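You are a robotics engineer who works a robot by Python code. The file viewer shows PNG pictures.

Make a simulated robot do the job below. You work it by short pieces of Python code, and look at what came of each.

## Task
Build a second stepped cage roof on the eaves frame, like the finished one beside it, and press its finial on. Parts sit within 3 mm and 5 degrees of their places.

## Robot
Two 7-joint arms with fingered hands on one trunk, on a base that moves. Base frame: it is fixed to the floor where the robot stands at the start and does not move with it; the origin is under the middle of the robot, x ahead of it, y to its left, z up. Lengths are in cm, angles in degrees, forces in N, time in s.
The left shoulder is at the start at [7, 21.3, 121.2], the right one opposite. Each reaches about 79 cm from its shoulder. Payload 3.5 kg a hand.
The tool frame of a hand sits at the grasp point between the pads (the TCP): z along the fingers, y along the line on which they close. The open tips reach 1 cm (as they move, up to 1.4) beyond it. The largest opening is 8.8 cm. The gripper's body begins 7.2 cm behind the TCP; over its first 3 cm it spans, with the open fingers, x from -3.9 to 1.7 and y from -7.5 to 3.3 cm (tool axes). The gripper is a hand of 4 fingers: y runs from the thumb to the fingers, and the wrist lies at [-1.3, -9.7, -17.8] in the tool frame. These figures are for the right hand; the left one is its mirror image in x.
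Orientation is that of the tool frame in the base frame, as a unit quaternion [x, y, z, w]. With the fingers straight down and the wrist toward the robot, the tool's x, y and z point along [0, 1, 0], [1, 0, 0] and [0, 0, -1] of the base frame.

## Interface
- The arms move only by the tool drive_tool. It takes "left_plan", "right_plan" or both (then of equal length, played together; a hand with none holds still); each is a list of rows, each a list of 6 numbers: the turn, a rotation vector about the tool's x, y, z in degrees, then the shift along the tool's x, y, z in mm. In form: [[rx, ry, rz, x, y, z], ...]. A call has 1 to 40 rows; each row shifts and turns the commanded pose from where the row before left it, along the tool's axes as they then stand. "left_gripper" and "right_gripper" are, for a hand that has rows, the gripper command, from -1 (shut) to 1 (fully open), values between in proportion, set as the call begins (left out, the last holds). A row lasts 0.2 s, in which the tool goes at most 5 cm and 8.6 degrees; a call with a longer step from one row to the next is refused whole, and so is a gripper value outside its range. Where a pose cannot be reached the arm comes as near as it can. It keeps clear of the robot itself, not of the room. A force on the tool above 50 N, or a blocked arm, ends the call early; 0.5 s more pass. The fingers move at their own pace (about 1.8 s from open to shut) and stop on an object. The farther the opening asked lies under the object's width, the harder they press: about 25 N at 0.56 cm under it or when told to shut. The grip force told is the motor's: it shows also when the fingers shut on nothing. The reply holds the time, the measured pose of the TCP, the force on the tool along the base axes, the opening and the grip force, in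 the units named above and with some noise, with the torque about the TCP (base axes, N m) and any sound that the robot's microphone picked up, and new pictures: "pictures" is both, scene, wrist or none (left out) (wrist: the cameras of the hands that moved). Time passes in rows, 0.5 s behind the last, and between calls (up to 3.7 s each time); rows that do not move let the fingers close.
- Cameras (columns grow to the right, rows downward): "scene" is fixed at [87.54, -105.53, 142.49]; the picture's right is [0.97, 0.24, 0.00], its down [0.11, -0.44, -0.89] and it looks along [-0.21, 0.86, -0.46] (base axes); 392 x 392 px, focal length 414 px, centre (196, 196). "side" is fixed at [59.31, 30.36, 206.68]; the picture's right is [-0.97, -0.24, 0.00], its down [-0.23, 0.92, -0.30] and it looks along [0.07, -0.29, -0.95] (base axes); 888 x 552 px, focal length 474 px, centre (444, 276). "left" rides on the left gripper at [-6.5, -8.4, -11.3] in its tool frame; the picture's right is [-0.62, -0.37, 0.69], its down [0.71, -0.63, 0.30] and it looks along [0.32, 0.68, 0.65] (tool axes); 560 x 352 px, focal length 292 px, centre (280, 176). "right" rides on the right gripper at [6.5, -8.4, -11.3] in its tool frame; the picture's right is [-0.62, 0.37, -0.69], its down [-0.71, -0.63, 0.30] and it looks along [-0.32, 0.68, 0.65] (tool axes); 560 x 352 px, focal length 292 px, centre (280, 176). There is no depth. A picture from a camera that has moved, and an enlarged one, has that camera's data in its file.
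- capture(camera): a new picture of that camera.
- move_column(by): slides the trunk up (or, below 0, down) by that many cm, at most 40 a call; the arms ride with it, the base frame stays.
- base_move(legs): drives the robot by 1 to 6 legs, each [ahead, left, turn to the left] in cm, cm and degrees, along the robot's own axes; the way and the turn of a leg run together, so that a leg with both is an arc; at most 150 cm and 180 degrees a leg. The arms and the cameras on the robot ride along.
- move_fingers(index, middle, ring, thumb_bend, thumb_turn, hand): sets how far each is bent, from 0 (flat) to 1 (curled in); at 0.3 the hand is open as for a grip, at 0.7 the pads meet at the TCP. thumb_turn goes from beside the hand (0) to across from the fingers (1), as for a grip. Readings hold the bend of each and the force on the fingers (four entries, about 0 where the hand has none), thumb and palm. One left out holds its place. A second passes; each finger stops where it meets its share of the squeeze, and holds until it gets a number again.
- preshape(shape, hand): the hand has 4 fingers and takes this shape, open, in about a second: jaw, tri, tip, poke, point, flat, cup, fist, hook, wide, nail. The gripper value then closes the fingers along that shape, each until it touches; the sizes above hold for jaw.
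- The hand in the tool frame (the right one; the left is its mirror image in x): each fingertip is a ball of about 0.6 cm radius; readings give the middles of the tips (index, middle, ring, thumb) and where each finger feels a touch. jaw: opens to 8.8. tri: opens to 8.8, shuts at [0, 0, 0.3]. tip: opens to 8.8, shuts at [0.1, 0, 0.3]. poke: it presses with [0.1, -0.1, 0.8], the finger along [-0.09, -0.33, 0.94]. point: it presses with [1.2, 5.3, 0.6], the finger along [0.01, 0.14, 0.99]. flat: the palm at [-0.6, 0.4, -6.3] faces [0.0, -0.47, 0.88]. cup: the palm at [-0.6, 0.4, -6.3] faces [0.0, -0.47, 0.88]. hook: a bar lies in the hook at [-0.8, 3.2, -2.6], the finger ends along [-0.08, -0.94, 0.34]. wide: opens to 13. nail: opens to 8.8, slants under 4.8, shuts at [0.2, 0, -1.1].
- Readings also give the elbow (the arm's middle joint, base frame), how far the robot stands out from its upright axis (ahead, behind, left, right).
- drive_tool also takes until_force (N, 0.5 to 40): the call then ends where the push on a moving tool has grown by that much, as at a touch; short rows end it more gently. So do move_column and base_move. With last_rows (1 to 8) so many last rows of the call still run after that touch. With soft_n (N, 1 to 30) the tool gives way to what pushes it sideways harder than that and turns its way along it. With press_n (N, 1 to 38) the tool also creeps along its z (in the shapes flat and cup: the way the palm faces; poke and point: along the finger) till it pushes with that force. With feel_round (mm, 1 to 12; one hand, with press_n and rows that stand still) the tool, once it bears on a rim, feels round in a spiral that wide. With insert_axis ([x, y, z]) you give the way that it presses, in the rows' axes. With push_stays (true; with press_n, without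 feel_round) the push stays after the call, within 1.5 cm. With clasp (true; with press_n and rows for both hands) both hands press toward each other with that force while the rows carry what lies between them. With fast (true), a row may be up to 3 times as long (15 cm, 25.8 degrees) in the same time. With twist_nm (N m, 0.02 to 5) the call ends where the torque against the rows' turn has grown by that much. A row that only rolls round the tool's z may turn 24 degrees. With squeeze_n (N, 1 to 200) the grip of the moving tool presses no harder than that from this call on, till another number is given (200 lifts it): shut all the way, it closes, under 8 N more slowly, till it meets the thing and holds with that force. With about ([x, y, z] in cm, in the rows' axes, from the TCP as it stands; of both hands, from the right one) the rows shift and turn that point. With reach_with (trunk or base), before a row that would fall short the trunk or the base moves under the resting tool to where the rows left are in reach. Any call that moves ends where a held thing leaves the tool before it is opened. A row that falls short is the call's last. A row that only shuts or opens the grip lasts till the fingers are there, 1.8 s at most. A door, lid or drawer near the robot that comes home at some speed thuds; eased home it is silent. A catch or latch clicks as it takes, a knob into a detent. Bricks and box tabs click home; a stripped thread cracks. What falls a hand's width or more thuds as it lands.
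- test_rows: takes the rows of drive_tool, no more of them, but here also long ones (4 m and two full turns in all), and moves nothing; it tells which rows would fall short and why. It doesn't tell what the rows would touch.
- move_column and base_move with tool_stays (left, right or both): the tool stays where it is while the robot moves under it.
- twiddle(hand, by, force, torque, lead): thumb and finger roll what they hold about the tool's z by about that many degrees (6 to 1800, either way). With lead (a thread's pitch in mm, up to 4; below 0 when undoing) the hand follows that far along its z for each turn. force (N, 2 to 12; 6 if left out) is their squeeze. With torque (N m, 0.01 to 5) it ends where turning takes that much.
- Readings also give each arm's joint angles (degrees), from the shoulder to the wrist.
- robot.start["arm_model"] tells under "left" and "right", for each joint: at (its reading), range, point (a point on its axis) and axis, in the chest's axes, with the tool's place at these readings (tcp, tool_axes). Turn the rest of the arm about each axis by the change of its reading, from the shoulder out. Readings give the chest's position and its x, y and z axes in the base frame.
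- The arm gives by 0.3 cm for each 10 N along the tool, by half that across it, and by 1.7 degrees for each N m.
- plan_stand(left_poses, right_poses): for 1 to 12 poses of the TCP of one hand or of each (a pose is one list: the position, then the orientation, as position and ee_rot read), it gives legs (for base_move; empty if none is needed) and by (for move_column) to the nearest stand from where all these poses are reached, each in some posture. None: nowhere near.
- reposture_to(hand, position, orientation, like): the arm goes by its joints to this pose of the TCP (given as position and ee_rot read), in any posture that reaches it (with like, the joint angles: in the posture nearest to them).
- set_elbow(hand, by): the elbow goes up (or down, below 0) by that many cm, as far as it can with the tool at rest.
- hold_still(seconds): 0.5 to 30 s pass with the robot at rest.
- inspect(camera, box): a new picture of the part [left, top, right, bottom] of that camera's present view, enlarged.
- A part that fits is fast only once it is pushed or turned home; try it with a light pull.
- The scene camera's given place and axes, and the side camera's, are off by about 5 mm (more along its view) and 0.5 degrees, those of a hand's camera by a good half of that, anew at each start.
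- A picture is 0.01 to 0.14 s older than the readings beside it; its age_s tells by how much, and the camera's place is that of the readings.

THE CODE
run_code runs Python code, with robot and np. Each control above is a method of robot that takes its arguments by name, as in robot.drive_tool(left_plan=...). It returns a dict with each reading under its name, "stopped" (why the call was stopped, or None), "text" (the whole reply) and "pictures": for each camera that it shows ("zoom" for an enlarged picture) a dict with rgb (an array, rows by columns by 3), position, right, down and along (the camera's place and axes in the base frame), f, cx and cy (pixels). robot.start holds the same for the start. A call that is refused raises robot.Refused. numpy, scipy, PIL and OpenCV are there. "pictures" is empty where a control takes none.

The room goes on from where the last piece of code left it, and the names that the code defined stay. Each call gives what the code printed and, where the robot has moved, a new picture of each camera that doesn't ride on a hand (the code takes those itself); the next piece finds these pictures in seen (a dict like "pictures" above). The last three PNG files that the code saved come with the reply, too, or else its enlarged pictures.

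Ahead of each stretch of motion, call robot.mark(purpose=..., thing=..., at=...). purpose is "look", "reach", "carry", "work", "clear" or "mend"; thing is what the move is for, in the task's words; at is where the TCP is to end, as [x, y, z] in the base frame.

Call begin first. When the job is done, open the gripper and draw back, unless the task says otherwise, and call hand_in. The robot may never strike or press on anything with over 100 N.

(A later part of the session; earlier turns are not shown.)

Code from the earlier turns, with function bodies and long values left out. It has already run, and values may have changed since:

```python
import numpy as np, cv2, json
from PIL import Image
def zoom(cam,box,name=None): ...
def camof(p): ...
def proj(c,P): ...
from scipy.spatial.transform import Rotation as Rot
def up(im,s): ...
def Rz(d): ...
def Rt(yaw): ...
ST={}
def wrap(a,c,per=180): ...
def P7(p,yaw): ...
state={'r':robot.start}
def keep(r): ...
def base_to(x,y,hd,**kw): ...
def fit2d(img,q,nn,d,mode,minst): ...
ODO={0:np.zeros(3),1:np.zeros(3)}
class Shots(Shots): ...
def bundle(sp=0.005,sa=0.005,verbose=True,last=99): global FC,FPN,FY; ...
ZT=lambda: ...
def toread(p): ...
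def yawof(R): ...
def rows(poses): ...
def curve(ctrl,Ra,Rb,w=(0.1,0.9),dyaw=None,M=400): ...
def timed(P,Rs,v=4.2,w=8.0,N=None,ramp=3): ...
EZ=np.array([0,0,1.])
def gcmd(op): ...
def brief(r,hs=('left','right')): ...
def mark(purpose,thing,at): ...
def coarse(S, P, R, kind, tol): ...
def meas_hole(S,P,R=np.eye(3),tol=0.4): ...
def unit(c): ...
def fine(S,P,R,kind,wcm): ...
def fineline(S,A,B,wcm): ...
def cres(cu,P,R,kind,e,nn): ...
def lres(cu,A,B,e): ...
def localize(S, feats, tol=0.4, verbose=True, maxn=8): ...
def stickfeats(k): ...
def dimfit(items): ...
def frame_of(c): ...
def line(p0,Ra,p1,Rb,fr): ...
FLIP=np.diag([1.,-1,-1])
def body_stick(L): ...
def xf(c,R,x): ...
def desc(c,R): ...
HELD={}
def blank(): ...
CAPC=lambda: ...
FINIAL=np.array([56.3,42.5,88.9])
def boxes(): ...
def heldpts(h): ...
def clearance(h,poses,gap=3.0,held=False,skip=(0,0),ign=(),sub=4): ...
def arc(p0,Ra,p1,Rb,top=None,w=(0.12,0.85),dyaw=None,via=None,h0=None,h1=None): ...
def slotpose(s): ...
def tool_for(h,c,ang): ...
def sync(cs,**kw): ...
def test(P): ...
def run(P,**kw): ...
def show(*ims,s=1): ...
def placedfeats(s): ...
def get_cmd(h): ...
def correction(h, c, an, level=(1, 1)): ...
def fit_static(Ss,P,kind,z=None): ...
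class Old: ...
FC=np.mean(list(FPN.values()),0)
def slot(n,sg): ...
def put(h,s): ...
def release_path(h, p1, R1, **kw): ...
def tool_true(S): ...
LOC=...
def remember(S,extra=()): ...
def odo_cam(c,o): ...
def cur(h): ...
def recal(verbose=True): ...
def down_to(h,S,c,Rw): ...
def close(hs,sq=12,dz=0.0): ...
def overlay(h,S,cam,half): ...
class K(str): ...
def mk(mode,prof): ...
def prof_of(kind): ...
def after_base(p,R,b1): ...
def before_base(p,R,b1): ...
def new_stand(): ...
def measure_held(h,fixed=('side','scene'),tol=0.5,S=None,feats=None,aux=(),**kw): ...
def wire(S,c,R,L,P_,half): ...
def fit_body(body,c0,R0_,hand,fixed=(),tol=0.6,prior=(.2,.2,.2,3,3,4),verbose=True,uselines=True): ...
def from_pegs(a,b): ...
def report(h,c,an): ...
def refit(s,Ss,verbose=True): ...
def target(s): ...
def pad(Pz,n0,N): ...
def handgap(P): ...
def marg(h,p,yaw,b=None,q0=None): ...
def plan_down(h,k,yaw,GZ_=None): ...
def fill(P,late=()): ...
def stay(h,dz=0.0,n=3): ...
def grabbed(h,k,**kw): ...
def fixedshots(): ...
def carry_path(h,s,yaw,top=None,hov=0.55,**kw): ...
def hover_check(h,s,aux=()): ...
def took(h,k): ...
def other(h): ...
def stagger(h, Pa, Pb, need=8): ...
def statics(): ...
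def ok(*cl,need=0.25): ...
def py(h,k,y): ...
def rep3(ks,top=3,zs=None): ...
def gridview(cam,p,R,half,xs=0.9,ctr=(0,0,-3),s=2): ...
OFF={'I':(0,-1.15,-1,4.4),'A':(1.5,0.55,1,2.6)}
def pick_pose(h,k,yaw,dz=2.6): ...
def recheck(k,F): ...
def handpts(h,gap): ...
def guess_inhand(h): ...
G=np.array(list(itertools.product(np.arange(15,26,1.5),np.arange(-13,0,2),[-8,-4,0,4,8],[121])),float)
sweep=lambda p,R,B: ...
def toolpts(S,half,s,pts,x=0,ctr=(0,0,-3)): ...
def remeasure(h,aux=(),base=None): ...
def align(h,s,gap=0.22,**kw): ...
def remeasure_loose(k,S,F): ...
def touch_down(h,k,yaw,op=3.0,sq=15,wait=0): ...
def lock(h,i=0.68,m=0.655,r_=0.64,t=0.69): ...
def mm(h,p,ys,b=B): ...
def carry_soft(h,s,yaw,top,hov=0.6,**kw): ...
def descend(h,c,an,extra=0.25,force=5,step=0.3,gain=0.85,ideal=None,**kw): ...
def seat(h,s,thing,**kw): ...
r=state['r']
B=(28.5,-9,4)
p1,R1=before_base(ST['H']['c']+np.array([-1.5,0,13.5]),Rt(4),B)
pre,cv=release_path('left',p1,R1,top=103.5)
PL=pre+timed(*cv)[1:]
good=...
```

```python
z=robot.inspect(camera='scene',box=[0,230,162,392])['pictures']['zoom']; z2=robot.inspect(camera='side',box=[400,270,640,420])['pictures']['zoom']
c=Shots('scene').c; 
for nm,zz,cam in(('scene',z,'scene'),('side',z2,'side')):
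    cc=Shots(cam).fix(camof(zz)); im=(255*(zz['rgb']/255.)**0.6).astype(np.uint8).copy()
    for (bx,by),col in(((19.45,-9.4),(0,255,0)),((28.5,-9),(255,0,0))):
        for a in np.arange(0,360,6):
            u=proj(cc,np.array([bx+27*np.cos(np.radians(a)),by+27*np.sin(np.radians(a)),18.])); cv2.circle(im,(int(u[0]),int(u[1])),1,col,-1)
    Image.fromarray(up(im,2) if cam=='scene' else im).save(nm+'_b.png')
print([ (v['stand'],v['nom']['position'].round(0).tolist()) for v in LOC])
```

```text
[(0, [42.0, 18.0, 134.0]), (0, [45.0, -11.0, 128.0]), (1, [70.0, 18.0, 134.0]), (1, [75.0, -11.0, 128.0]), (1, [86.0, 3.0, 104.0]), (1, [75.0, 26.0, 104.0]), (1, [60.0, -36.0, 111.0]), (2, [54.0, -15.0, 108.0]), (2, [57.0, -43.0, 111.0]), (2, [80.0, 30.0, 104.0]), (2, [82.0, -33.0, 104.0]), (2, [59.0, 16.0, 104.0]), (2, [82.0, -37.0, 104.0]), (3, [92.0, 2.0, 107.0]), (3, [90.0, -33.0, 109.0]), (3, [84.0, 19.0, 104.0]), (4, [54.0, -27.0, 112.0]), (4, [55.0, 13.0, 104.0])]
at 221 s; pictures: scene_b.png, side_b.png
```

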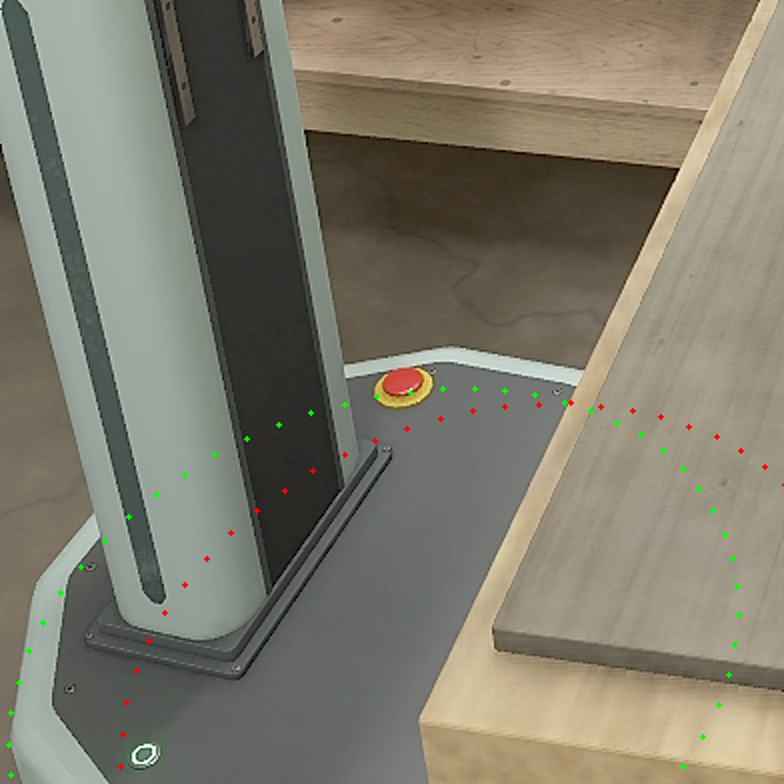

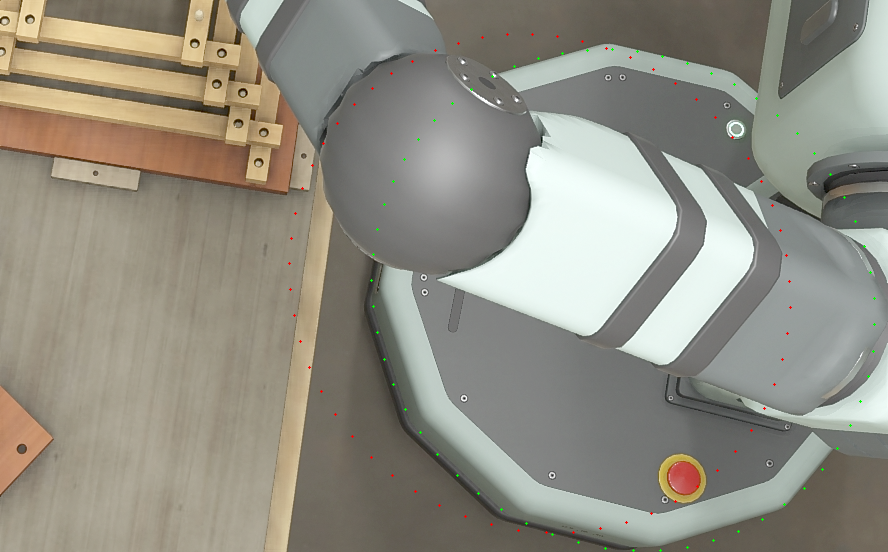

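```python
for B4 in((28.5,-9,4,121.2),(27,-9,4,121.2),(27,-7,4,121.2),(27,-7,2,121.2),(27,-5,4,121.2),(27,-5,0,121.2)):
    f=lambda h,p,y:marg(h,np.array(p),y,B4)[0]
    print(B4,'H',f('left',ST['H']['c'],6),'F',f('right',ST['F']['c'],4),'8',f('left',slot(8,1),-95),f('right',slot(8,-1),105),'Q',f('left',ST['Q']['c'],98),'R',f('left',ST['R']['c'],96),'9',f('left',slot(9,1),-3),f('left',slot(9,-1),-3),f('left',slot(9,-1)+EZ*7,20),'cap',f('left',CAPC()+EZ*1.2,-29),f('left',FC+EZ*13.2,5),f('left',FC+EZ*13.2,-85),'fin',f('left',FINIAL+EZ*3,0),f('left',FC+EZ*16.5,-45))
```

```text
(28.5, -9, 4, 121.2) H 19 F 25 8 38 34 Q 15 R 29 9 24 17 14 cap 38 19 36 fin 26 24
(27, -9, 4, 121.2) H 18 F 19 8 42 33 Q 11 R 29 9 24 20 14 cap 42 19 40 fin 29 27
(27, -7, 4, 121.2) H 15 F 20 8 43 35 Q 13 R 29 9 21 17 11 cap 39 16 41 fin 25 29
(27, -7, 2, 121.2) H 17 F 14 8 41 33 Q 15 R 29 9 22 18 12 cap 38 18 40 fin 24 27
(27, -5, 4, 121.2) H 12 F 21 8 42 36 Q 15 R 29 9 18 14 8 cap 37 13 38 fin 20 31
(27, -5, 0, 121.2) H 17 F 7 8 40 33 Q 21 R 29 9 21 17 11 cap 34 16 39 fin 20 27
at 221 s; pictures: none, as the robot has not moved
```

```python
B=(27.5,-9,3.5)
p1,R1=before_base(ST['H']['c']+np.array([-2,0,13.5]),Rt(4),B)
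pre,cv=release_path('left',p1,R1,top=103.5); PL=pre+timed(*cv)[1:]
good=ok(clearance('left',PL,3.0,skip=(1.0,0),ign=('s7',)),clearance('left',sweep(p1,R1,B),3.0),clearance('right',sweep(*cur('right'),B),3.0)) and test({'left':PL})
if good:
    mark('clear','seventh-course stick (far side)',p1); r=run({'left':PL},left_gripper=gcmd(3.0))
    if r['stopped'] is None and abs(cur('left')[0][2]-p1[2])<0.5:
        mark('reach','eighth-course sticks',after_base(p1,R1,B)[0]); r=base_to(*B); new_stand(); brief(r); print(r['robot x, y, heading'])
        for h in('left','right'):
            S=Shots(h); localize(S,statics(),0.7); remember(S)
        recal()
        F=fixedshots()
        for s in(5,-5,6,-6,7,-7): refit(s,F)
        recheck('H',F); recheck('F',F); blank()
```

```text
[('s7peg', (1.97, 4)), ('s5', (2.62, 4)), ('s6', (3.02, 4)), ('s6peg', (3.47, 4))] [('s7peg', (3.34, 1)), ('s7', (3.82, 1)), ('s-6peg', (5.45, 1)), ('s-6', (5.89, 1))] []
7 rows: ['every row is in reach']
t 223.0 stopped: None
left [ 79.44  -9.28 103.7 ] yaw 0.55 tilt [-0.16 -0.  ] F [1.0, 0.0, -1.2] T [0.0, -0.03, -0.01] gap 2.98 0.0 ff [0.0, 0.0, 0.1, 0.0, 0.1, 0.0] q [126, -6, 44, 80, 44, -6, 0]
["left joints allow a turn about the tool's z of: [110.0, -30.0]"]
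t 224.6 stopped: None
left [ 87.54  -4.91 103.55] yaw 4.36 tilt [-0.32 -0.01] F [0.2, 0.7, 0.0] T [-0.03, 0.0, -0.01] gap 2.92 0.0 ff [0.1, 0.1, 0.0, 0.0, 0.0, 0.1] q [126, -6, 44, 80, 44, -6, -1]
right [ 78.77 -25.38 102.98] yaw 7.92 tilt [-0.15 -0.17] F [0.8, -1.2, -0.1] T [-0.02, 0.01, 0.0] gap 3.27 0.0 ff [0.0, 0.1, 0.0, 0.0, 0.0, 0.0] q [146, 27, 23, 124, 29, 11, -15]
[27.69, -8.43, 3.8]
left dp [ 0.123 -0.077 -0.097 -0.114 -0.025  0.007] {'scrfr': 0.4, 'Hh0': 0.1, 'Hp0': 0.7, 'Hp1': 0.1, 'Hh1': 0.8, 'scrfl': 0.2, 'Fh1': 0.6, 'Fp1': 1.3}
right dp [ 0.147  0.046  0.002  0.067  0.07  -0.023] {'scrr': 0.1, 'scrfr': 0.5, 'Hh0': 0.4, 'Hp0': 0.6, 'Fh1': 0.2, 'Fp1': 0.3, 'Fp0': 0.4, 'Fh0': 0.1}
mounts [ 0.18 -0.26 -0.11 -0.31 -0.18 -0.14] [ 0.02  0.05 -0.09  0.19  0.12  0.3 ] dz 0.03 odo {0: [-0.14, 0.23, 0.27], 1: [-0.14, 0.1, 0.22], 2: [-0.18, 0.1, 0.25], 3: [-0.13, 0.13, 0.25], 4: [-0.23, 0.15, 0.25], 5: [-0.24, 0.1, 0.28]} dp rms [0.065 0.041 0.083 0.035 0.04  0.054]
  s5 sih+ moved [-0.03  0.2  -0.   -0.    0.01  0.33] | off ideal [0.   0.05 0.  ] 0.42 res 5.1
  s-5 sih- sch- moved [-0.02  0.07 -0.01 -0.   -0.04 -0.15] | off ideal [ 0.   -0.07 -0.01] 0.03 res 1.8
  s6 sih+ sch- moved [ 0.12  0.16 -0.   -0.    0.    0.31] | off ideal [-0.02 -0.01 -0.01] 0.35 res 3.9
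  s-6 sch- moved [ 0.17  0.03  0.01  0.    0.03 -0.32] | off ideal [ 0.03 -0.16 -0.  ] -0.38 res 4.1
  s7 sih+ sip+ sch- scp- moved [ 0.04 -0.01  0.01  0.    0.   -0.29] | off ideal [ 0.    0.04 -0.02] -0.09 res 0.9
  s-7 sch- scp+ scp- moved [-0.08 -0.02 -0.01 -0.   -0.02 -0.05] | off ideal [ 0.02 -0.08 -0.01] -0.05 res 2.0
H moved [None, [0.0, 0.0]]
F moved [[0.01, -0.01], [0.0, -0.0]]
at 225 s; pictures: scene, side, v.png
```

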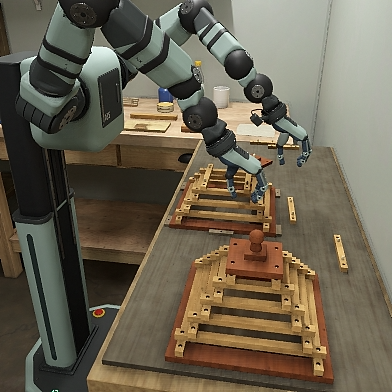

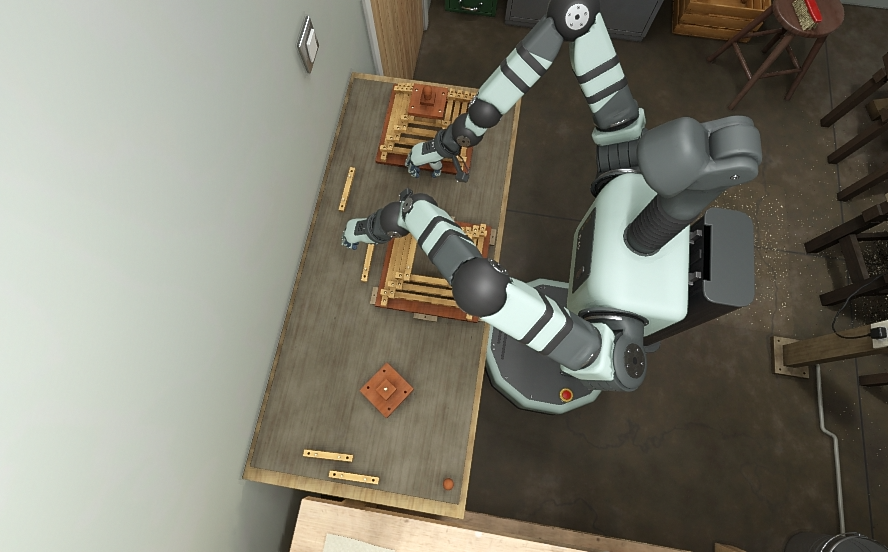

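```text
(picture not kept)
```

```python
tp,tR=pick_pose('left','H',0,2.2); p,R=get_cmd('left'); PL=timed(*curve([p,(p+tp)/2+np.array([1.2,0,1]),tp+EZ*3,tp],R,tR))
tp2,tR2=pick_pose('right','F',0,2.2); p,R=get_cmd('right'); PR=timed(*curve([p,np.array([92,-24,103]),tp2+EZ*8,tp2+EZ*3,tp2],R,tR2))
P=fill({'left':PL,'right':PR},late=('left',)); print(handgap(P))
good=ok(clearance('left',P['left'],3.0),clearance('right',P['right'],3.0)) and test(P)
print(clearance('left',[pick_pose('left','H',0,2.2),pick_pose('left','H',0,0.1)],3.0,ign=('mat','H')),clearance('right',[pick_pose('right','F',0,2.2),pick_pose('right','F',0,0.1)],3.0,ign=('mat','F')))
```

```text
2.4
[('H', (1.54, 10)), ('Hpeg', (1.58, 10)), ('frame', (1.97, 10)), ('mat', (2.1, 10))] [('F', (1.54, 10)), ('Fpeg', (1.58, 10)), ('mat', (2.1, 10)), ('wall', (3.25, 10))]
10 rows: ['every row is in reach']
[('frame', (0.95, 1)), ('Hpeg', (1.44, 1)), ('s1', (2.12, 1)), ('s7peg', (2.35, 1))] [('Fpeg', (1.44, 1)), ('wall', (3.25, 1))]
at 225 s; pictures: scene, side
```

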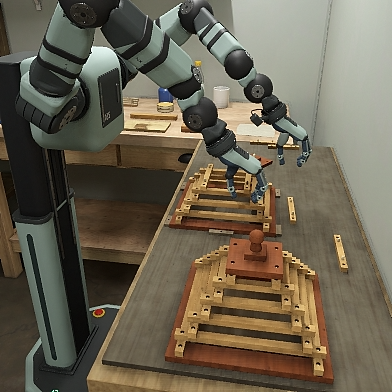

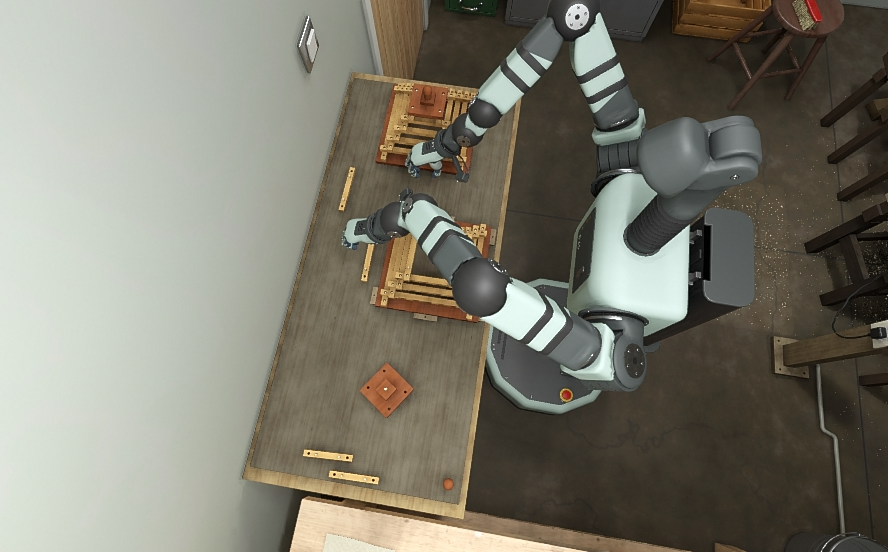

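```python
print(handgap({'left':PL,'right':[cur('right')]*len(PL)}))
if ok(clearance('left',PL,3.0)) and test({'left':PL}):
    mark('reach','eighth-course stick',pick_pose('left','H',0,0.1)[0]); r=run({'left':PL})
    S=Shots('left'); localize(S,statics(),0.5,verbose=True); F=fixedshots()
    remeasure_loose('H',S,F)
    print(tool_true(S)[0].round(2),pick_pose('left','H',0,0)[0].round(2),yawof(tool_true(S)[1]),yawof(pick_pose('left','H',0,0)[1]))
    u=proj(Shots('scene').c,np.array([83,-8,98.])); z=zoom('scene',[float(u[0]-45),float(u[1]-45),float(u[0]+45),float(u[1]+45)])
    show(up(z['rgb'],2),robot.capture(camera='left')['pictures']['left']['rgb'])
```

```text
8.6
[('H', (1.54, 6)), ('Hpeg', (1.58, 6)), ('frame', (1.97, 6)), ('mat', (2.1, 6))]
6 rows: ['every row is in reach']
t 226.3 stopped: None
left [89.34 -5.05 92.16] yaw 5.96 tilt [-0.18  0.31] F [0.9, 0.4, 0.8] T [0.0, -0.01, 0.03] gap 2.92 0.1 ff [0.1, 0.1, 0.0, 0.1, 0.0, 0.0] q [109, -11, 36, 70, 39, 2, 0]
["left joints allow a turn about the tool's z of: [90.0, -30.0]"]
left dp [-0.054  0.013 -0.021 -0.019 -0.022 -0.021] {'Hh0': 0.1, 'Hp0': 0.3}
  fit leh- lep- sih+ sip+ sch- scp+ scp- | lines 12 static 2 med 0.6 sd [0.003 0.005 0.008 0.107 0.278 0.04 ] dp [-0.08  0.03 -0.06 -0.01 -0.   -0.17]
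H c [89.252 -5.126 90.066] yaw 96.13 pitch 0.02 roll -0.02
[89.36 -4.97 92.25] [89.25 -5.13 90.07] 6.059586552371487 6.128841450818143
at 226 s; pictures: scene, side, v.png
```

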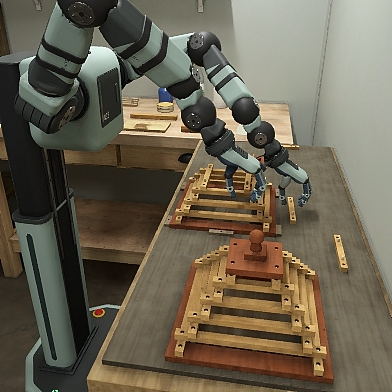

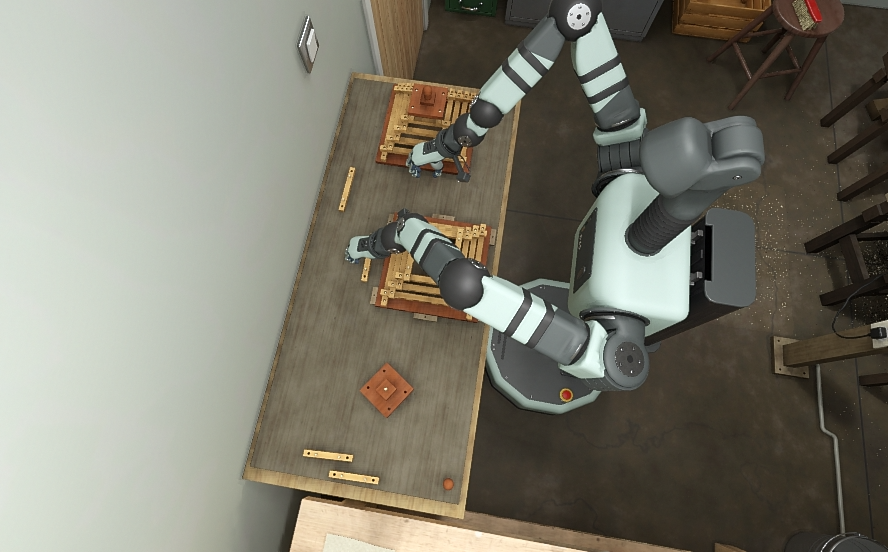

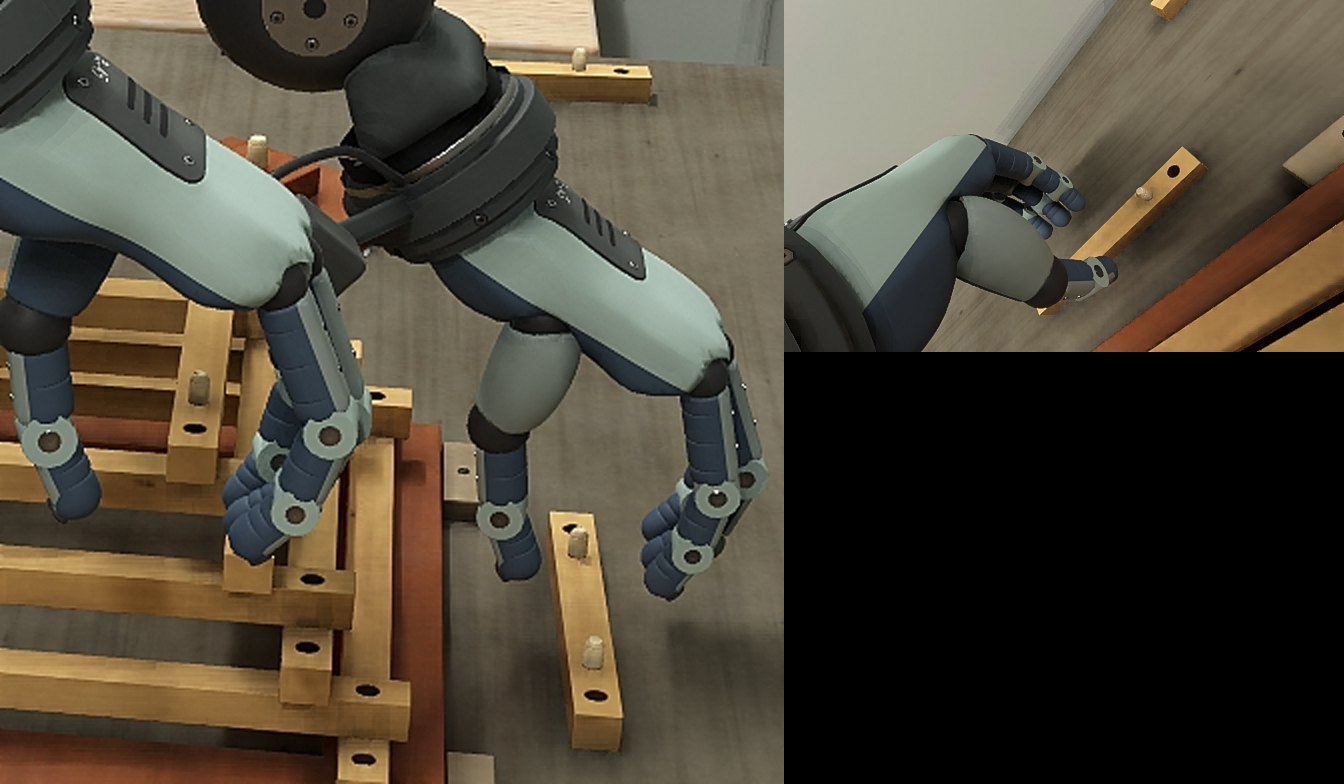

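```python
def touch_down(h,k,yaw,op=3.0,sq=15,wait=0,back=0.22,need=0.1):
    S=Shots(h); localize(S,statics(),0.5,verbose=False,maxn=8); p,R=tool_true(S); tp,tR=pick_pose(h,k,yaw,-0.25); dz=p[2]-tp[2]; n=int(np.ceil(dz/0.42))
    Pz=line(p,R,tp,tR,[(0.5,0.02)]*(wait>0)+[(1,0.04)]*max(wait-1,0)+[(min(1,(i+1)/2) if not wait else 1,(i+1)/n) for i in range(n)]); Pz.append((tp+EZ*back,tR))
    if not(ok(clearance(h,Pz,op,ign=('mat',k)),need=need) and test({h:Pz})): return None
    return run({h:Pz},until_force=2.5,last_rows=1,squeeze_n=sq,**{h+'_gripper':gcmd(op)})
r=touch_down('left','H',0)
if r is not None:
    lock('left'); c,R=grabbed('left','H')
    show(robot.capture(camera='left')['pictures']['left']['rgb'])
```

```text
[('frame', (0.84, 6)), ('Hpeg', (1.44, 5)), ('s1', (2.07, 6)), ('s7', (2.16, 6))]
7 rows: ['every row is in reach']
t 228.2 stopped: stopped in row 7 (left hand): the force on the tool changed by as much as was asked; the commanded pose now lies on the row's line, as far along as the tool got
left [89.09 -5.27 90.37] yaw 6.44 tilt [-0.07 -0.25] F [0.8, 0.2, 0.6] T [-0.01, 0.05, 0.0] gap 2.91 0.0 ff [0.1, 0.1, 0.1, 0.1, 0.2, 0.0] q [106, -12, 36, 68, 39, 3, 1]
["left joints allow a turn about the tool's z of: [90.0, -30.0]", "stopped in row 7 (left hand): the force on the tool changed by as much as was asked; the commanded pose now lies on the row's line, as far along as the tool got"]
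t 229.5 stopped: None
left [89.18 -5.24 90.43] yaw 6.44 tilt [ 0.1  -0.24] F [0.4, 0.2, 1.9] T [-0.01, -0.01, 0.02] gap 0.9 4.3 ff [2.8, 2.4, 0.0, 0.0, 4.2, 0.1] q [106, -12, 36, 68, 38, 3, 1]
[0.63, 0.66, 0.64, 0.67, 1.0]
  left tips [[-0.49, 1.21, 0.35], [0.94, 0.99, 0.21], [2.31, 1.3, 0.03], [-0.04, -1.22, 0.24]] touch [[-0.7, 0.93, 0.71], [0.94, 0.56, 0.32], None, [-0.09, -0.64, 0.26]]
  fit leh+ leh- lep- sih+ sip+ sch- scp- | lines 12 static 1 med 0.7 sd [0.005 0.011 0.017 0.199 0.415 0.07 ] dp [-0.16 -0.09 -0.01  0.09  0.21  0.08]
  left H c [89.19  -5.124 90.085] yaw 101.14 pitch -0.03 roll -1.21 | in hand [ 0.07 -0.05  0.31] [-1.4  0.2 -4.9]
at 229 s; pictures: scene, side, v.png
```

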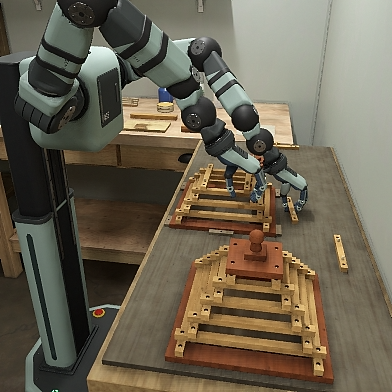

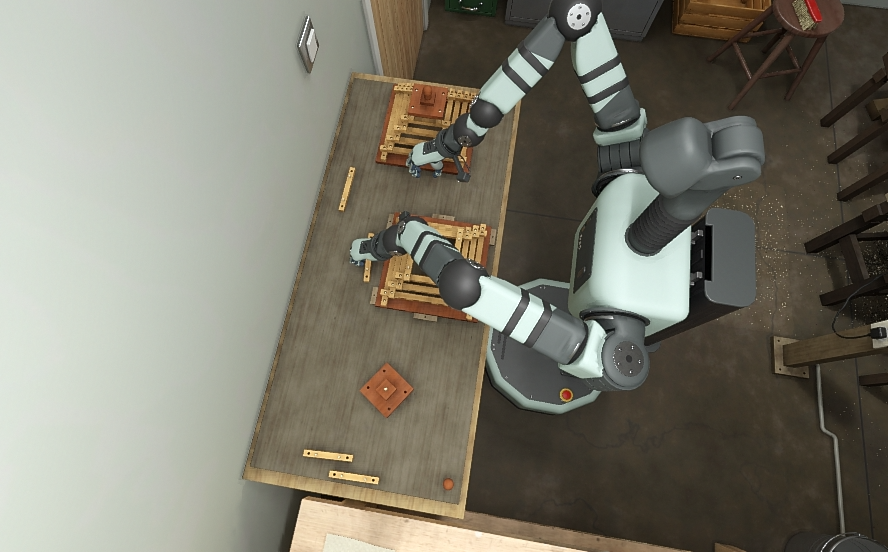

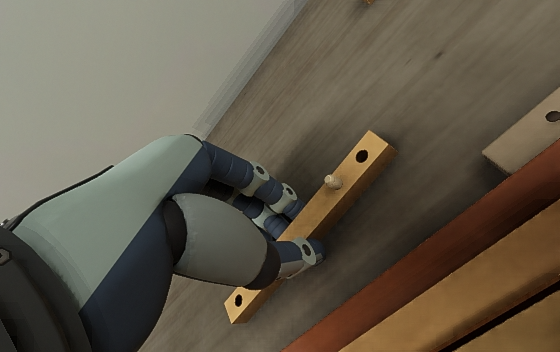

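```python
r=keep(robot.move_fingers(hand='left',thumb_bend=0.70)); brief(r,['left']); print(r['left_bend'],r['left_fingertips'],r['left_touch'])
measure_held('left',tol=0.7)
PL=carry_soft('left',8,-90,108,w=(0.3,0.9))
tp2,tR2=pick_pose('right','F',0,2.2); p,R=get_cmd('right'); PR=timed(*curve([p,np.array([92,-28,103]),tp2+EZ*8,tp2+EZ*3,tp2],R,tR2))
P=fill({'left':PL,'right':PR},late=('right',)); print(handgap(P))
good=ok(clearance('left',P['left'],1.4,held=True,skip=(1.5,0)),clearance('right',P['right'],3.0)) and test(P); print(good,PL[-1][0],yawof(PL[-1][1])); blank()
```

```text
t 230.8 stopped: None
left [89.22 -5.22 90.43] yaw 6.44 tilt [ 0.1  -0.24] F [0.4, -0.5, 1.1] T [-0.02, -0.07, 0.0] gap 1.01 4.3 ff [2.6, 2.2, 0.5, 0.0, 3.5, 0.0] q [106, -12, 36, 68, 38, 3, 1]
[0.63, 0.65, 0.65, 0.67, 1.0] [[-0.48, 1.16, 0.52], [1.08, 1.1, 0.29], [2.35, 1.18, 0.06], [0.32, -1.23, 0.32]] [[-0.8, 1.12, 0.93], [1.04, 0.7, 0.3], [2.35, 0.65, -0.01], [0.32, -0.66, 0.2]]
  fit leh+ leh- lep- sih+ sch- scp+ scp- | lines 14 static 0 med 0.77 sd [0.004 0.008 0.008 0.134 0.382 0.051] dp [ 0.    0.04 -0.05  0.53 -0.48 -0.04]
  left H c [89.236 -4.831 90.117] yaw 96.07 pitch 0.42 roll -1.22 | in hand [ 0.33 -0.02  0.3 ] [-0.6  0.4  0.2]
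8.3
[('s-7peg', (0.6, 22)), ('s7peg', (0.61, 22)), ('s-7', (1.52, 22)), ('s7', (1.53, 22))] [('F', (1.54, 22)), ('Fpeg', (1.58, 22)), ('mat', (2.1, 22)), ('wall', (3.25, 22))]
22 rows: ['every row is in reach']
True [ 71.25239937  -2.66309155 101.48125097] -84.41231128819535
at 231 s; pictures: scene, side, v.png
```

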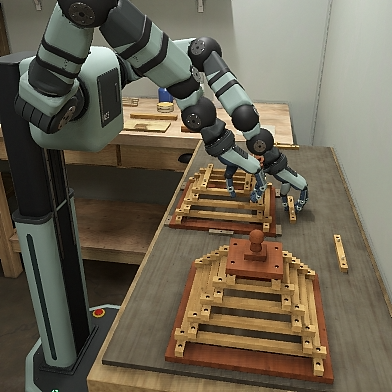

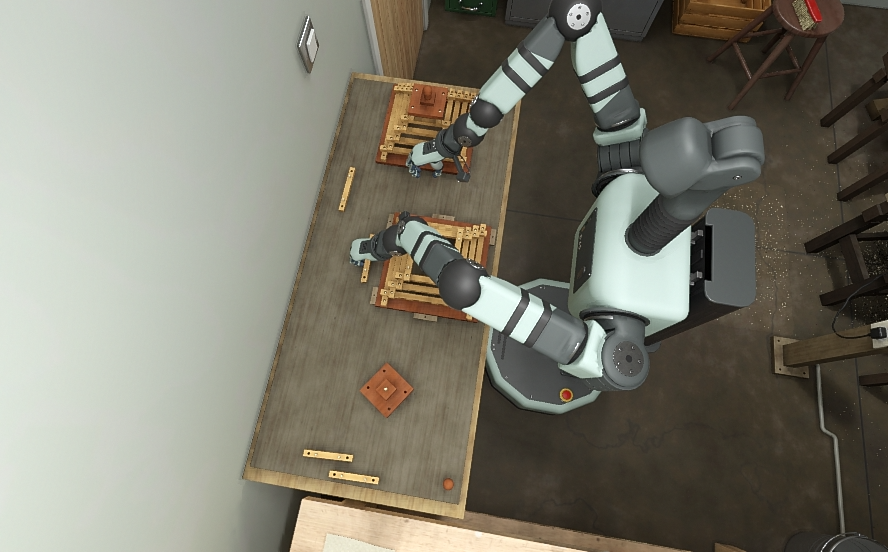

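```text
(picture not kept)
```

```python
HELD['left']['R']=Rz(-4)@FLIP
PL=carry_soft('left',8,-90,108,hov=0.75,w=(0.3,0.9)); P=fill({'left':PL,'right':PR},late=('right',)); print(handgap(P))
if ok(clearance('left',P['left'],1.4,held=True,skip=(1.5,0)),clearance('right',P['right'],3.0)) and test(P):
    mark('carry','eighth-course stick (left side)',PL[-1][0]); r=run(P,right_gripper=gcmd(3.0))
    print(r['left_fingertips'],r['left_touch'])
    e=hover_check('left',8)
    show(robot.capture(camera='left')['pictures']['left']['rgb'],robot.capture(camera='right')['pictures']['right']['rgb'])
```

```text
8.3
[('s-7peg', (0.75, 22)), ('s7peg', (0.76, 22)), ('s-7', (1.67, 22)), ('s7', (1.68, 22))] [('F', (1.54, 22)), ('Fpeg', (1.58, 22)), ('mat', (2.1, 22)), ('wall', (3.25, 22))]
22 rows: ['every row is in reach']
t 236.2 stopped: None
left [ 71.31  -2.78 101.71] yaw -88.57 tilt [-0.23 -0.  ] F [1.0, -0.6, 0.8] T [0.03, 0.0, -0.02] gap 0.89 8.0 ff [3.7, 3.6, 0.4, 0.0, 7.7, 0.1] q [132, 19, 31, 108, -2, -28, -82]
right [100.78 -22.65  92.33] yaw 4.09 tilt [0. 0.] F [0.4, 0.7, -0.2] T [-0.01, 0.01, 0.03] gap 3.27 0.1 ff [0.0, 0.0, 0.0, 0.0, 0.1, 0.0] q [101, 6, 23, 48, 19, -14, -21]
["left joints allow a turn about the tool's z of: [110.0, -120.0]", "right joints allow a turn about the tool's z of: [30.0, -30.0]"]
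[[-0.58, 1.35, 0.55], [1.0, 1.3, 0.41], [2.4, 1.43, 0.06], [0.26, -0.84, 0.42]] [[-0.62, 0.99, 0.46], [1.04, 0.84, 0.38], [2.32, 0.84, 0.03], [0.19, -0.36, 0.43]]
  fit leh+ leh- lep- sih- sip- sch+ sch- scp+ | lines 15 static 7 med 0.94 sd [0.005 0.004 0.004 0.237 0.038 0.032] dp [-0.07  0.1  -0.   -0.04 -0.07  0.05]
  left H c [ 71.791  -2.881 101.406] yaw 5.06 pitch -0.25 roll 0.71 | in hand [0.27 0.25 0.39] [ 0.9 -0.1 -3.6]
  s7 sih- sip- sch+ sch- scp+ scp- leh+ lep+ moved [-0.01  0.    0.    0.   -0.04  0.04] | off ideal [-0.01  0.04 -0.02] -0.06 res 1.3
  s-7 sih+ sih- sip+ sip- sch- scp+ scp- leh+ leh- lep+ lep- moved [-0.01  0.02 -0.01 -0.    0.01  0.08] | off ideal [ 0.01 -0.06 -0.02] 0.03 res 2.0
  ends (along,across,up): [[0.2, -0.32, 1.73], [0.2, -0.28, 1.78]]
at 236 s; pictures: scene, side, v.png
```

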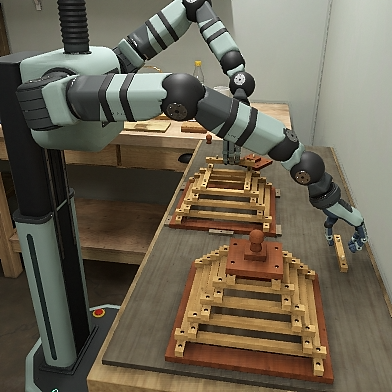

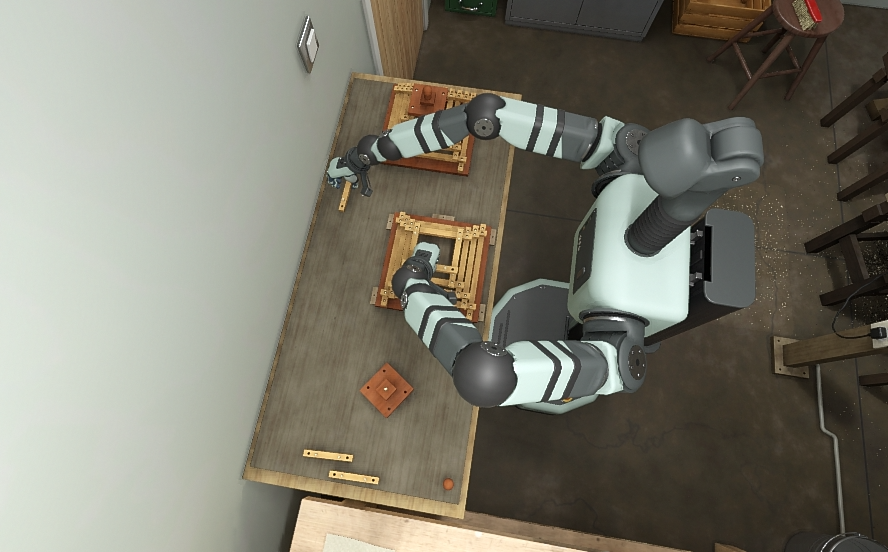

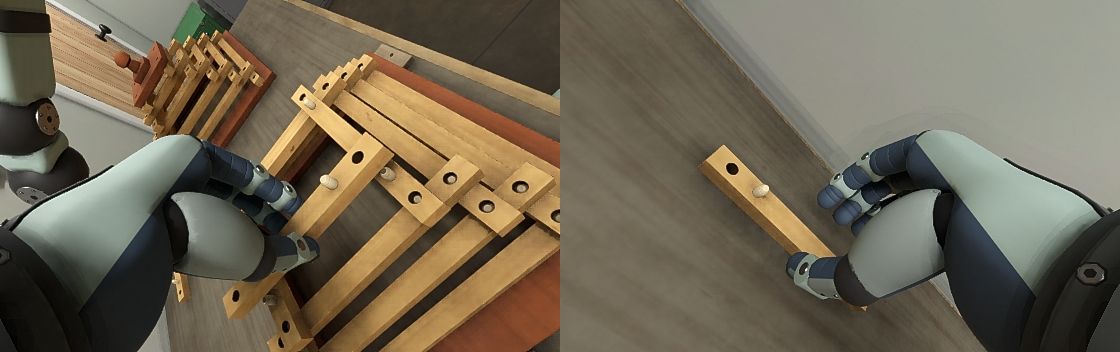

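```python
e=seat('left',8,'eighth-course stick (left side)',force=4)
print(state['r']['left_fingertips'])
show(robot.capture(camera='left')['pictures']['left']['rgb'])
```

```text
t 238.7 stopped: stopped in row 8 (left hand): the force on the tool changed by as much as was asked; the commanded pose now lies on the row's line, as far along as the tool got
left [ 71.1   -2.2  100.01] yaw -88.57 tilt [0.23 0.  ] F [0.3, 0.7, 1.6] T [0.0, -0.02, -0.01] gap 0.89 7.8 ff [3.8, 3.8, 0.5, 0.1, 8.0, 0.0] q [130, 19, 30, 109, -3, -26, -84]
["left joints allow a turn about the tool's z of: [100.0, -120.0]", "stopped in row 8 (left hand): the force on the tool changed by as much as was asked; the commanded pose now lies on the row's line, as far along as the tool got"]
  fit leh+ leh- lep- sih- sch+ sch- scp+ | lines 15 static 7 med 0.96 sd [0.005 0.005 0.005 0.27  0.042 0.037] dp [0.01 0.05 0.1  0.   0.04 0.03]
  left H c [71.541 -2.532 99.65 ] yaw 5.08 pitch 0.02 roll 0.05 | in hand [0.28 0.25 0.37] [ 0.2 -0.2 -3.6]
  ends (along,across,up): [[-0.02, 0.05, -0.0], [-0.02, 0.09, -0.01]]
  off ideal [-0.02  0.06 -0.02]
[[-0.58, 1.35, 0.55], [1.0, 1.3, 0.41], [2.47, 1.39, 0.08], [0.26, -0.84, 0.42]]
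at 239 s; pictures: scene, side, v.png
```

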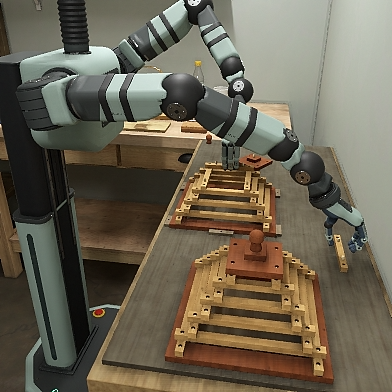

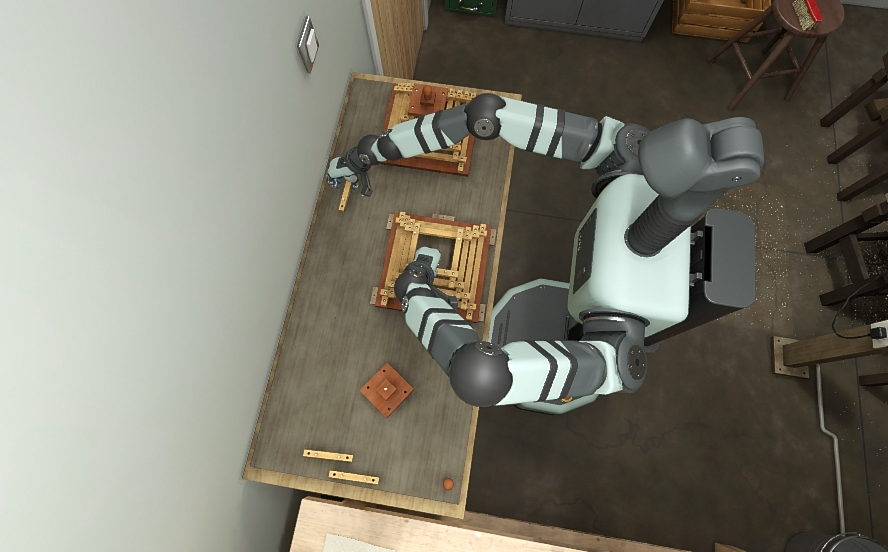

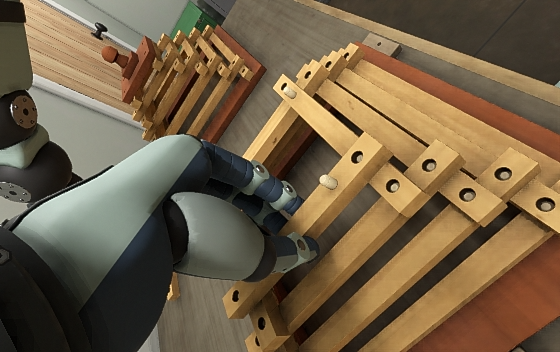

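```python
put('left',8)
S=Shots('right'); localize(S,statics(),0.5,verbose=True); F=fixedshots()
old=ST['F']['c'].copy(); remeasure_loose('F',S,F)
print(tool_true(S)[0].round(2),pick_pose('right','F',0,0)[0].round(2))
if np.linalg.norm(ST['F']['c']-old)<0.15:
    mark('reach','eighth-course stick',pick_pose('right','F',0,0.1)[0])
    r=touch_down('right','F',0)
    if r is not None:
        lock('right',t=0.70); c,R=grabbed('right','F')
show(robot.capture(camera='right')['pictures']['right']['rgb'])
```

```text
right dp [-0.058 -0.058  0.034 -0.023 -0.035  0.143] {'Fh1': 0.5, 'Fp1': 1.7}
  fit rih+ rip+ sih+ sip+ sch+ sch- scp+ scp- | lines 12 static 2 med 0.63 sd [0.003 0.004 0.004 0.05  0.28  0.032] dp [-0.05 -0.07 -0.02 -0.08 -0.    0.25]
F c [100.771 -22.673  90.069] yaw 93.91 pitch 0.07 roll -0.03
[100.62 -22.61  92.31] [100.77 -22.67  90.07]
[('Fpeg', (1.43, 2)), ('wall', (3.24, 2))]
7 rows: ['every row is in reach']
t 240.7 stopped: stopped in row 7 (right hand): the force on the tool changed by as much as was asked; the commanded pose now lies on the row's line, as far along as the tool got
right [100.88 -22.62  90.18] yaw 4.09 tilt [0. 0.] F [-0.1, 0.3, -0.7] T [-0.03, -0.01, 0.02] gap 2.53 11.0 ff [1.2, 0.0, 0.0, 0.1, 1.1, 0.1] q [98, 5, 23, 44, 18, -14, -21]
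["right joints allow a turn about the tool's z of: [30.0, -30.0]", "stopped in row 7 (right hand): the force on the tool changed by as much as was asked; the commanded pose now lies on the row's line, as far along as the tool got"]
t 241.7 stopped: None
right [100.82 -22.63  90.47] yaw 4.09 tilt [0. 0.] F [0.5, -0.1, 3.5] T [-0.03, -0.04, 0.0] gap 0.89 5.6 ff [1.8, 3.8, 0.6, 0.0, 4.5, 0.0] q [98, 5, 23, 44, 18, -14, -21]
[0.64, 0.63, 0.64, 0.68, 1.0]
  right tips [[0.6, 1.18, 0.43], [-0.85, 1.11, 0.44], [-2.36, 1.27, -0.07], [0.04, -1.1, 0.32]] touch [[0.63, 0.69, 0.44], [-0.82, 0.91, 0.68], [-2.29, 0.79, 0.06], [0.01, -0.68, 0.3]]
  fit rih+ rih- rip+ sih+ sip+ sch+ sch- scp+ scp- | lines 12 static 0 med 0.65 sd [0.003 0.006 0.005 0.06  0.294 0.035] dp [-0.04 -0.06  0.1  -0.07 -0.08  0.11]
  right F c [100.926 -22.687  90.07 ] yaw 96.46 pitch 0.08 roll -0.13 | in hand [-0.03  0.07  0.29] [-0.1  0.1 -2.4]
at 242 s; pictures: scene, side, v.png
```

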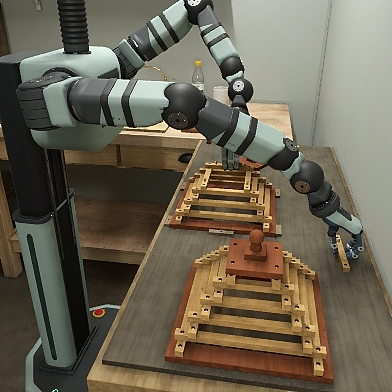

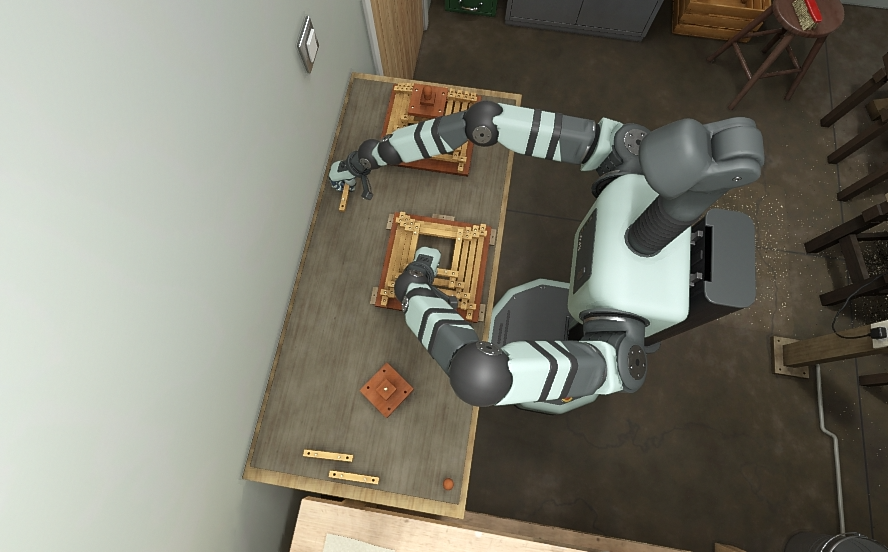

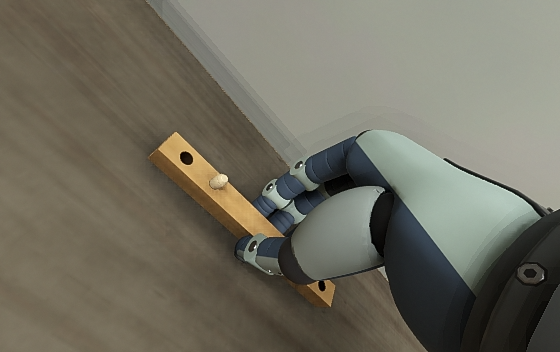

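```python
F=fixedshots(); recheck('R',F); recheck('Q',F)
OFF['R']=(0.0,0,0,3.0)
for ox in(0,-0.3,-0.6):
    OFF['R']=(ox,0,0,3.0); print(ox,clearance('left',[pick_pose('left','R',90,2.2),pick_pose('left','R',90,0.1)],3.0,ign=('mat','R')))
OFF['R']=(-0.3,0,0,3.0)
tp,tR=pick_pose('left','R',90,2.2); dy=(yawof(tR)-yawof(cur('left')[1]))%360
pre,cv=release_path('left',tp,tR,top=106,dyaw=dy,w=(0.06,0.93)); PL=pre+timed(*cv,w=8.3)[1:]
HELD['right']['R']=Rz(2)@FLIP; HELD['right']['p']=np.array([-0.03,0.2,0.36])
PR=carry_soft('right',-8,95,108,hov=0.75,w=(0.2,0.9))
P=fill({'left':PL,'right':PR},late=('right',)); print(handgap(P),len(PL),len(PR),dy)
good=ok(clearance('left',P['left'],3.0,skip=(1.0,0),ign=('s8',)),clearance('right',P['right'],1.4,held=True,skip=(1.5,0))) and test(P)
print(good,tp,yawof(tR),PR[-1][0],yawof(PR[-1][1])); blank()
```

```text
R moved [[-0.0, -0.0], [-0.0, -0.0]]
Q moved [[0.0, 0.0], [0.0, -0.0]]
0 [('Q', (0.52, 1)), ('Rpeg', (1.18, 1)), ('Qpeg', (3.07, 1))]
-0.3 [('Q', (0.27, 1)), ('Rpeg', (1.22, 1)), ('Qpeg', (2.78, 1))]
-0.6 [('Q', (0.07, 1)), ('Rpeg', (1.31, 1)), ('Qpeg', (2.49, 1))]
18.2 31 23 185.04733963216052
[('s8peg', (1.03, 4)), ('Q', (1.32, 30)), ('Rpeg', (1.38, 30)), ('R', (1.54, 30))] [('s7peg', (0.75, 30)), ('s-7peg', (0.75, 30)), ('s7', (1.67, 30)), ('s-7', (1.67, 30))]
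30 rows: ['every row is in reach']
True [77.37998887 46.66156494 92.26863961] 96.47534576243083 [ 72.29818986 -11.77160043 101.6810743 ] 97.27431506662947
at 242 s; pictures: scene, side, v.png
```

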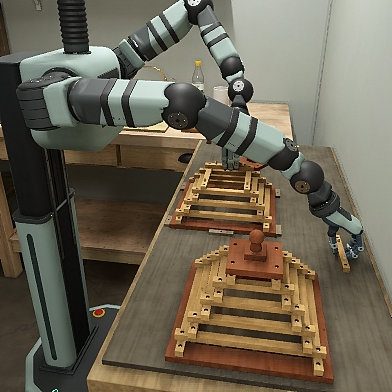

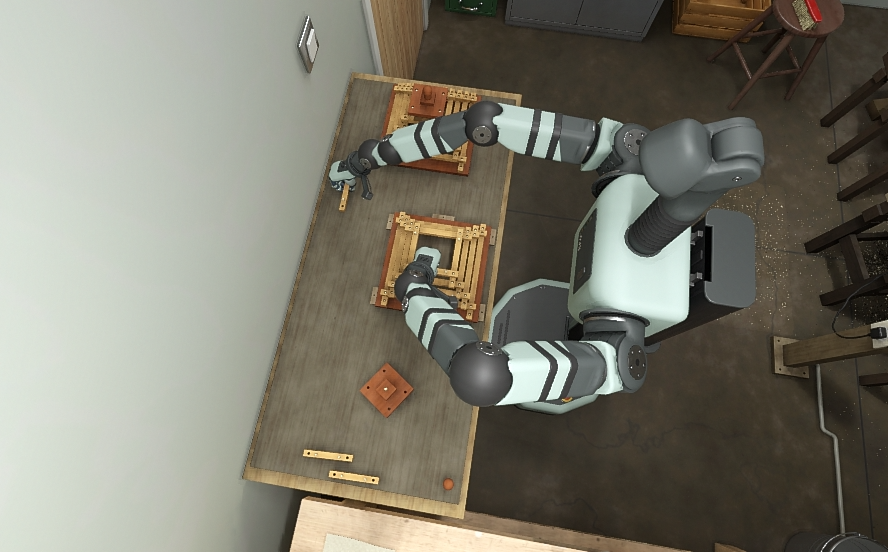

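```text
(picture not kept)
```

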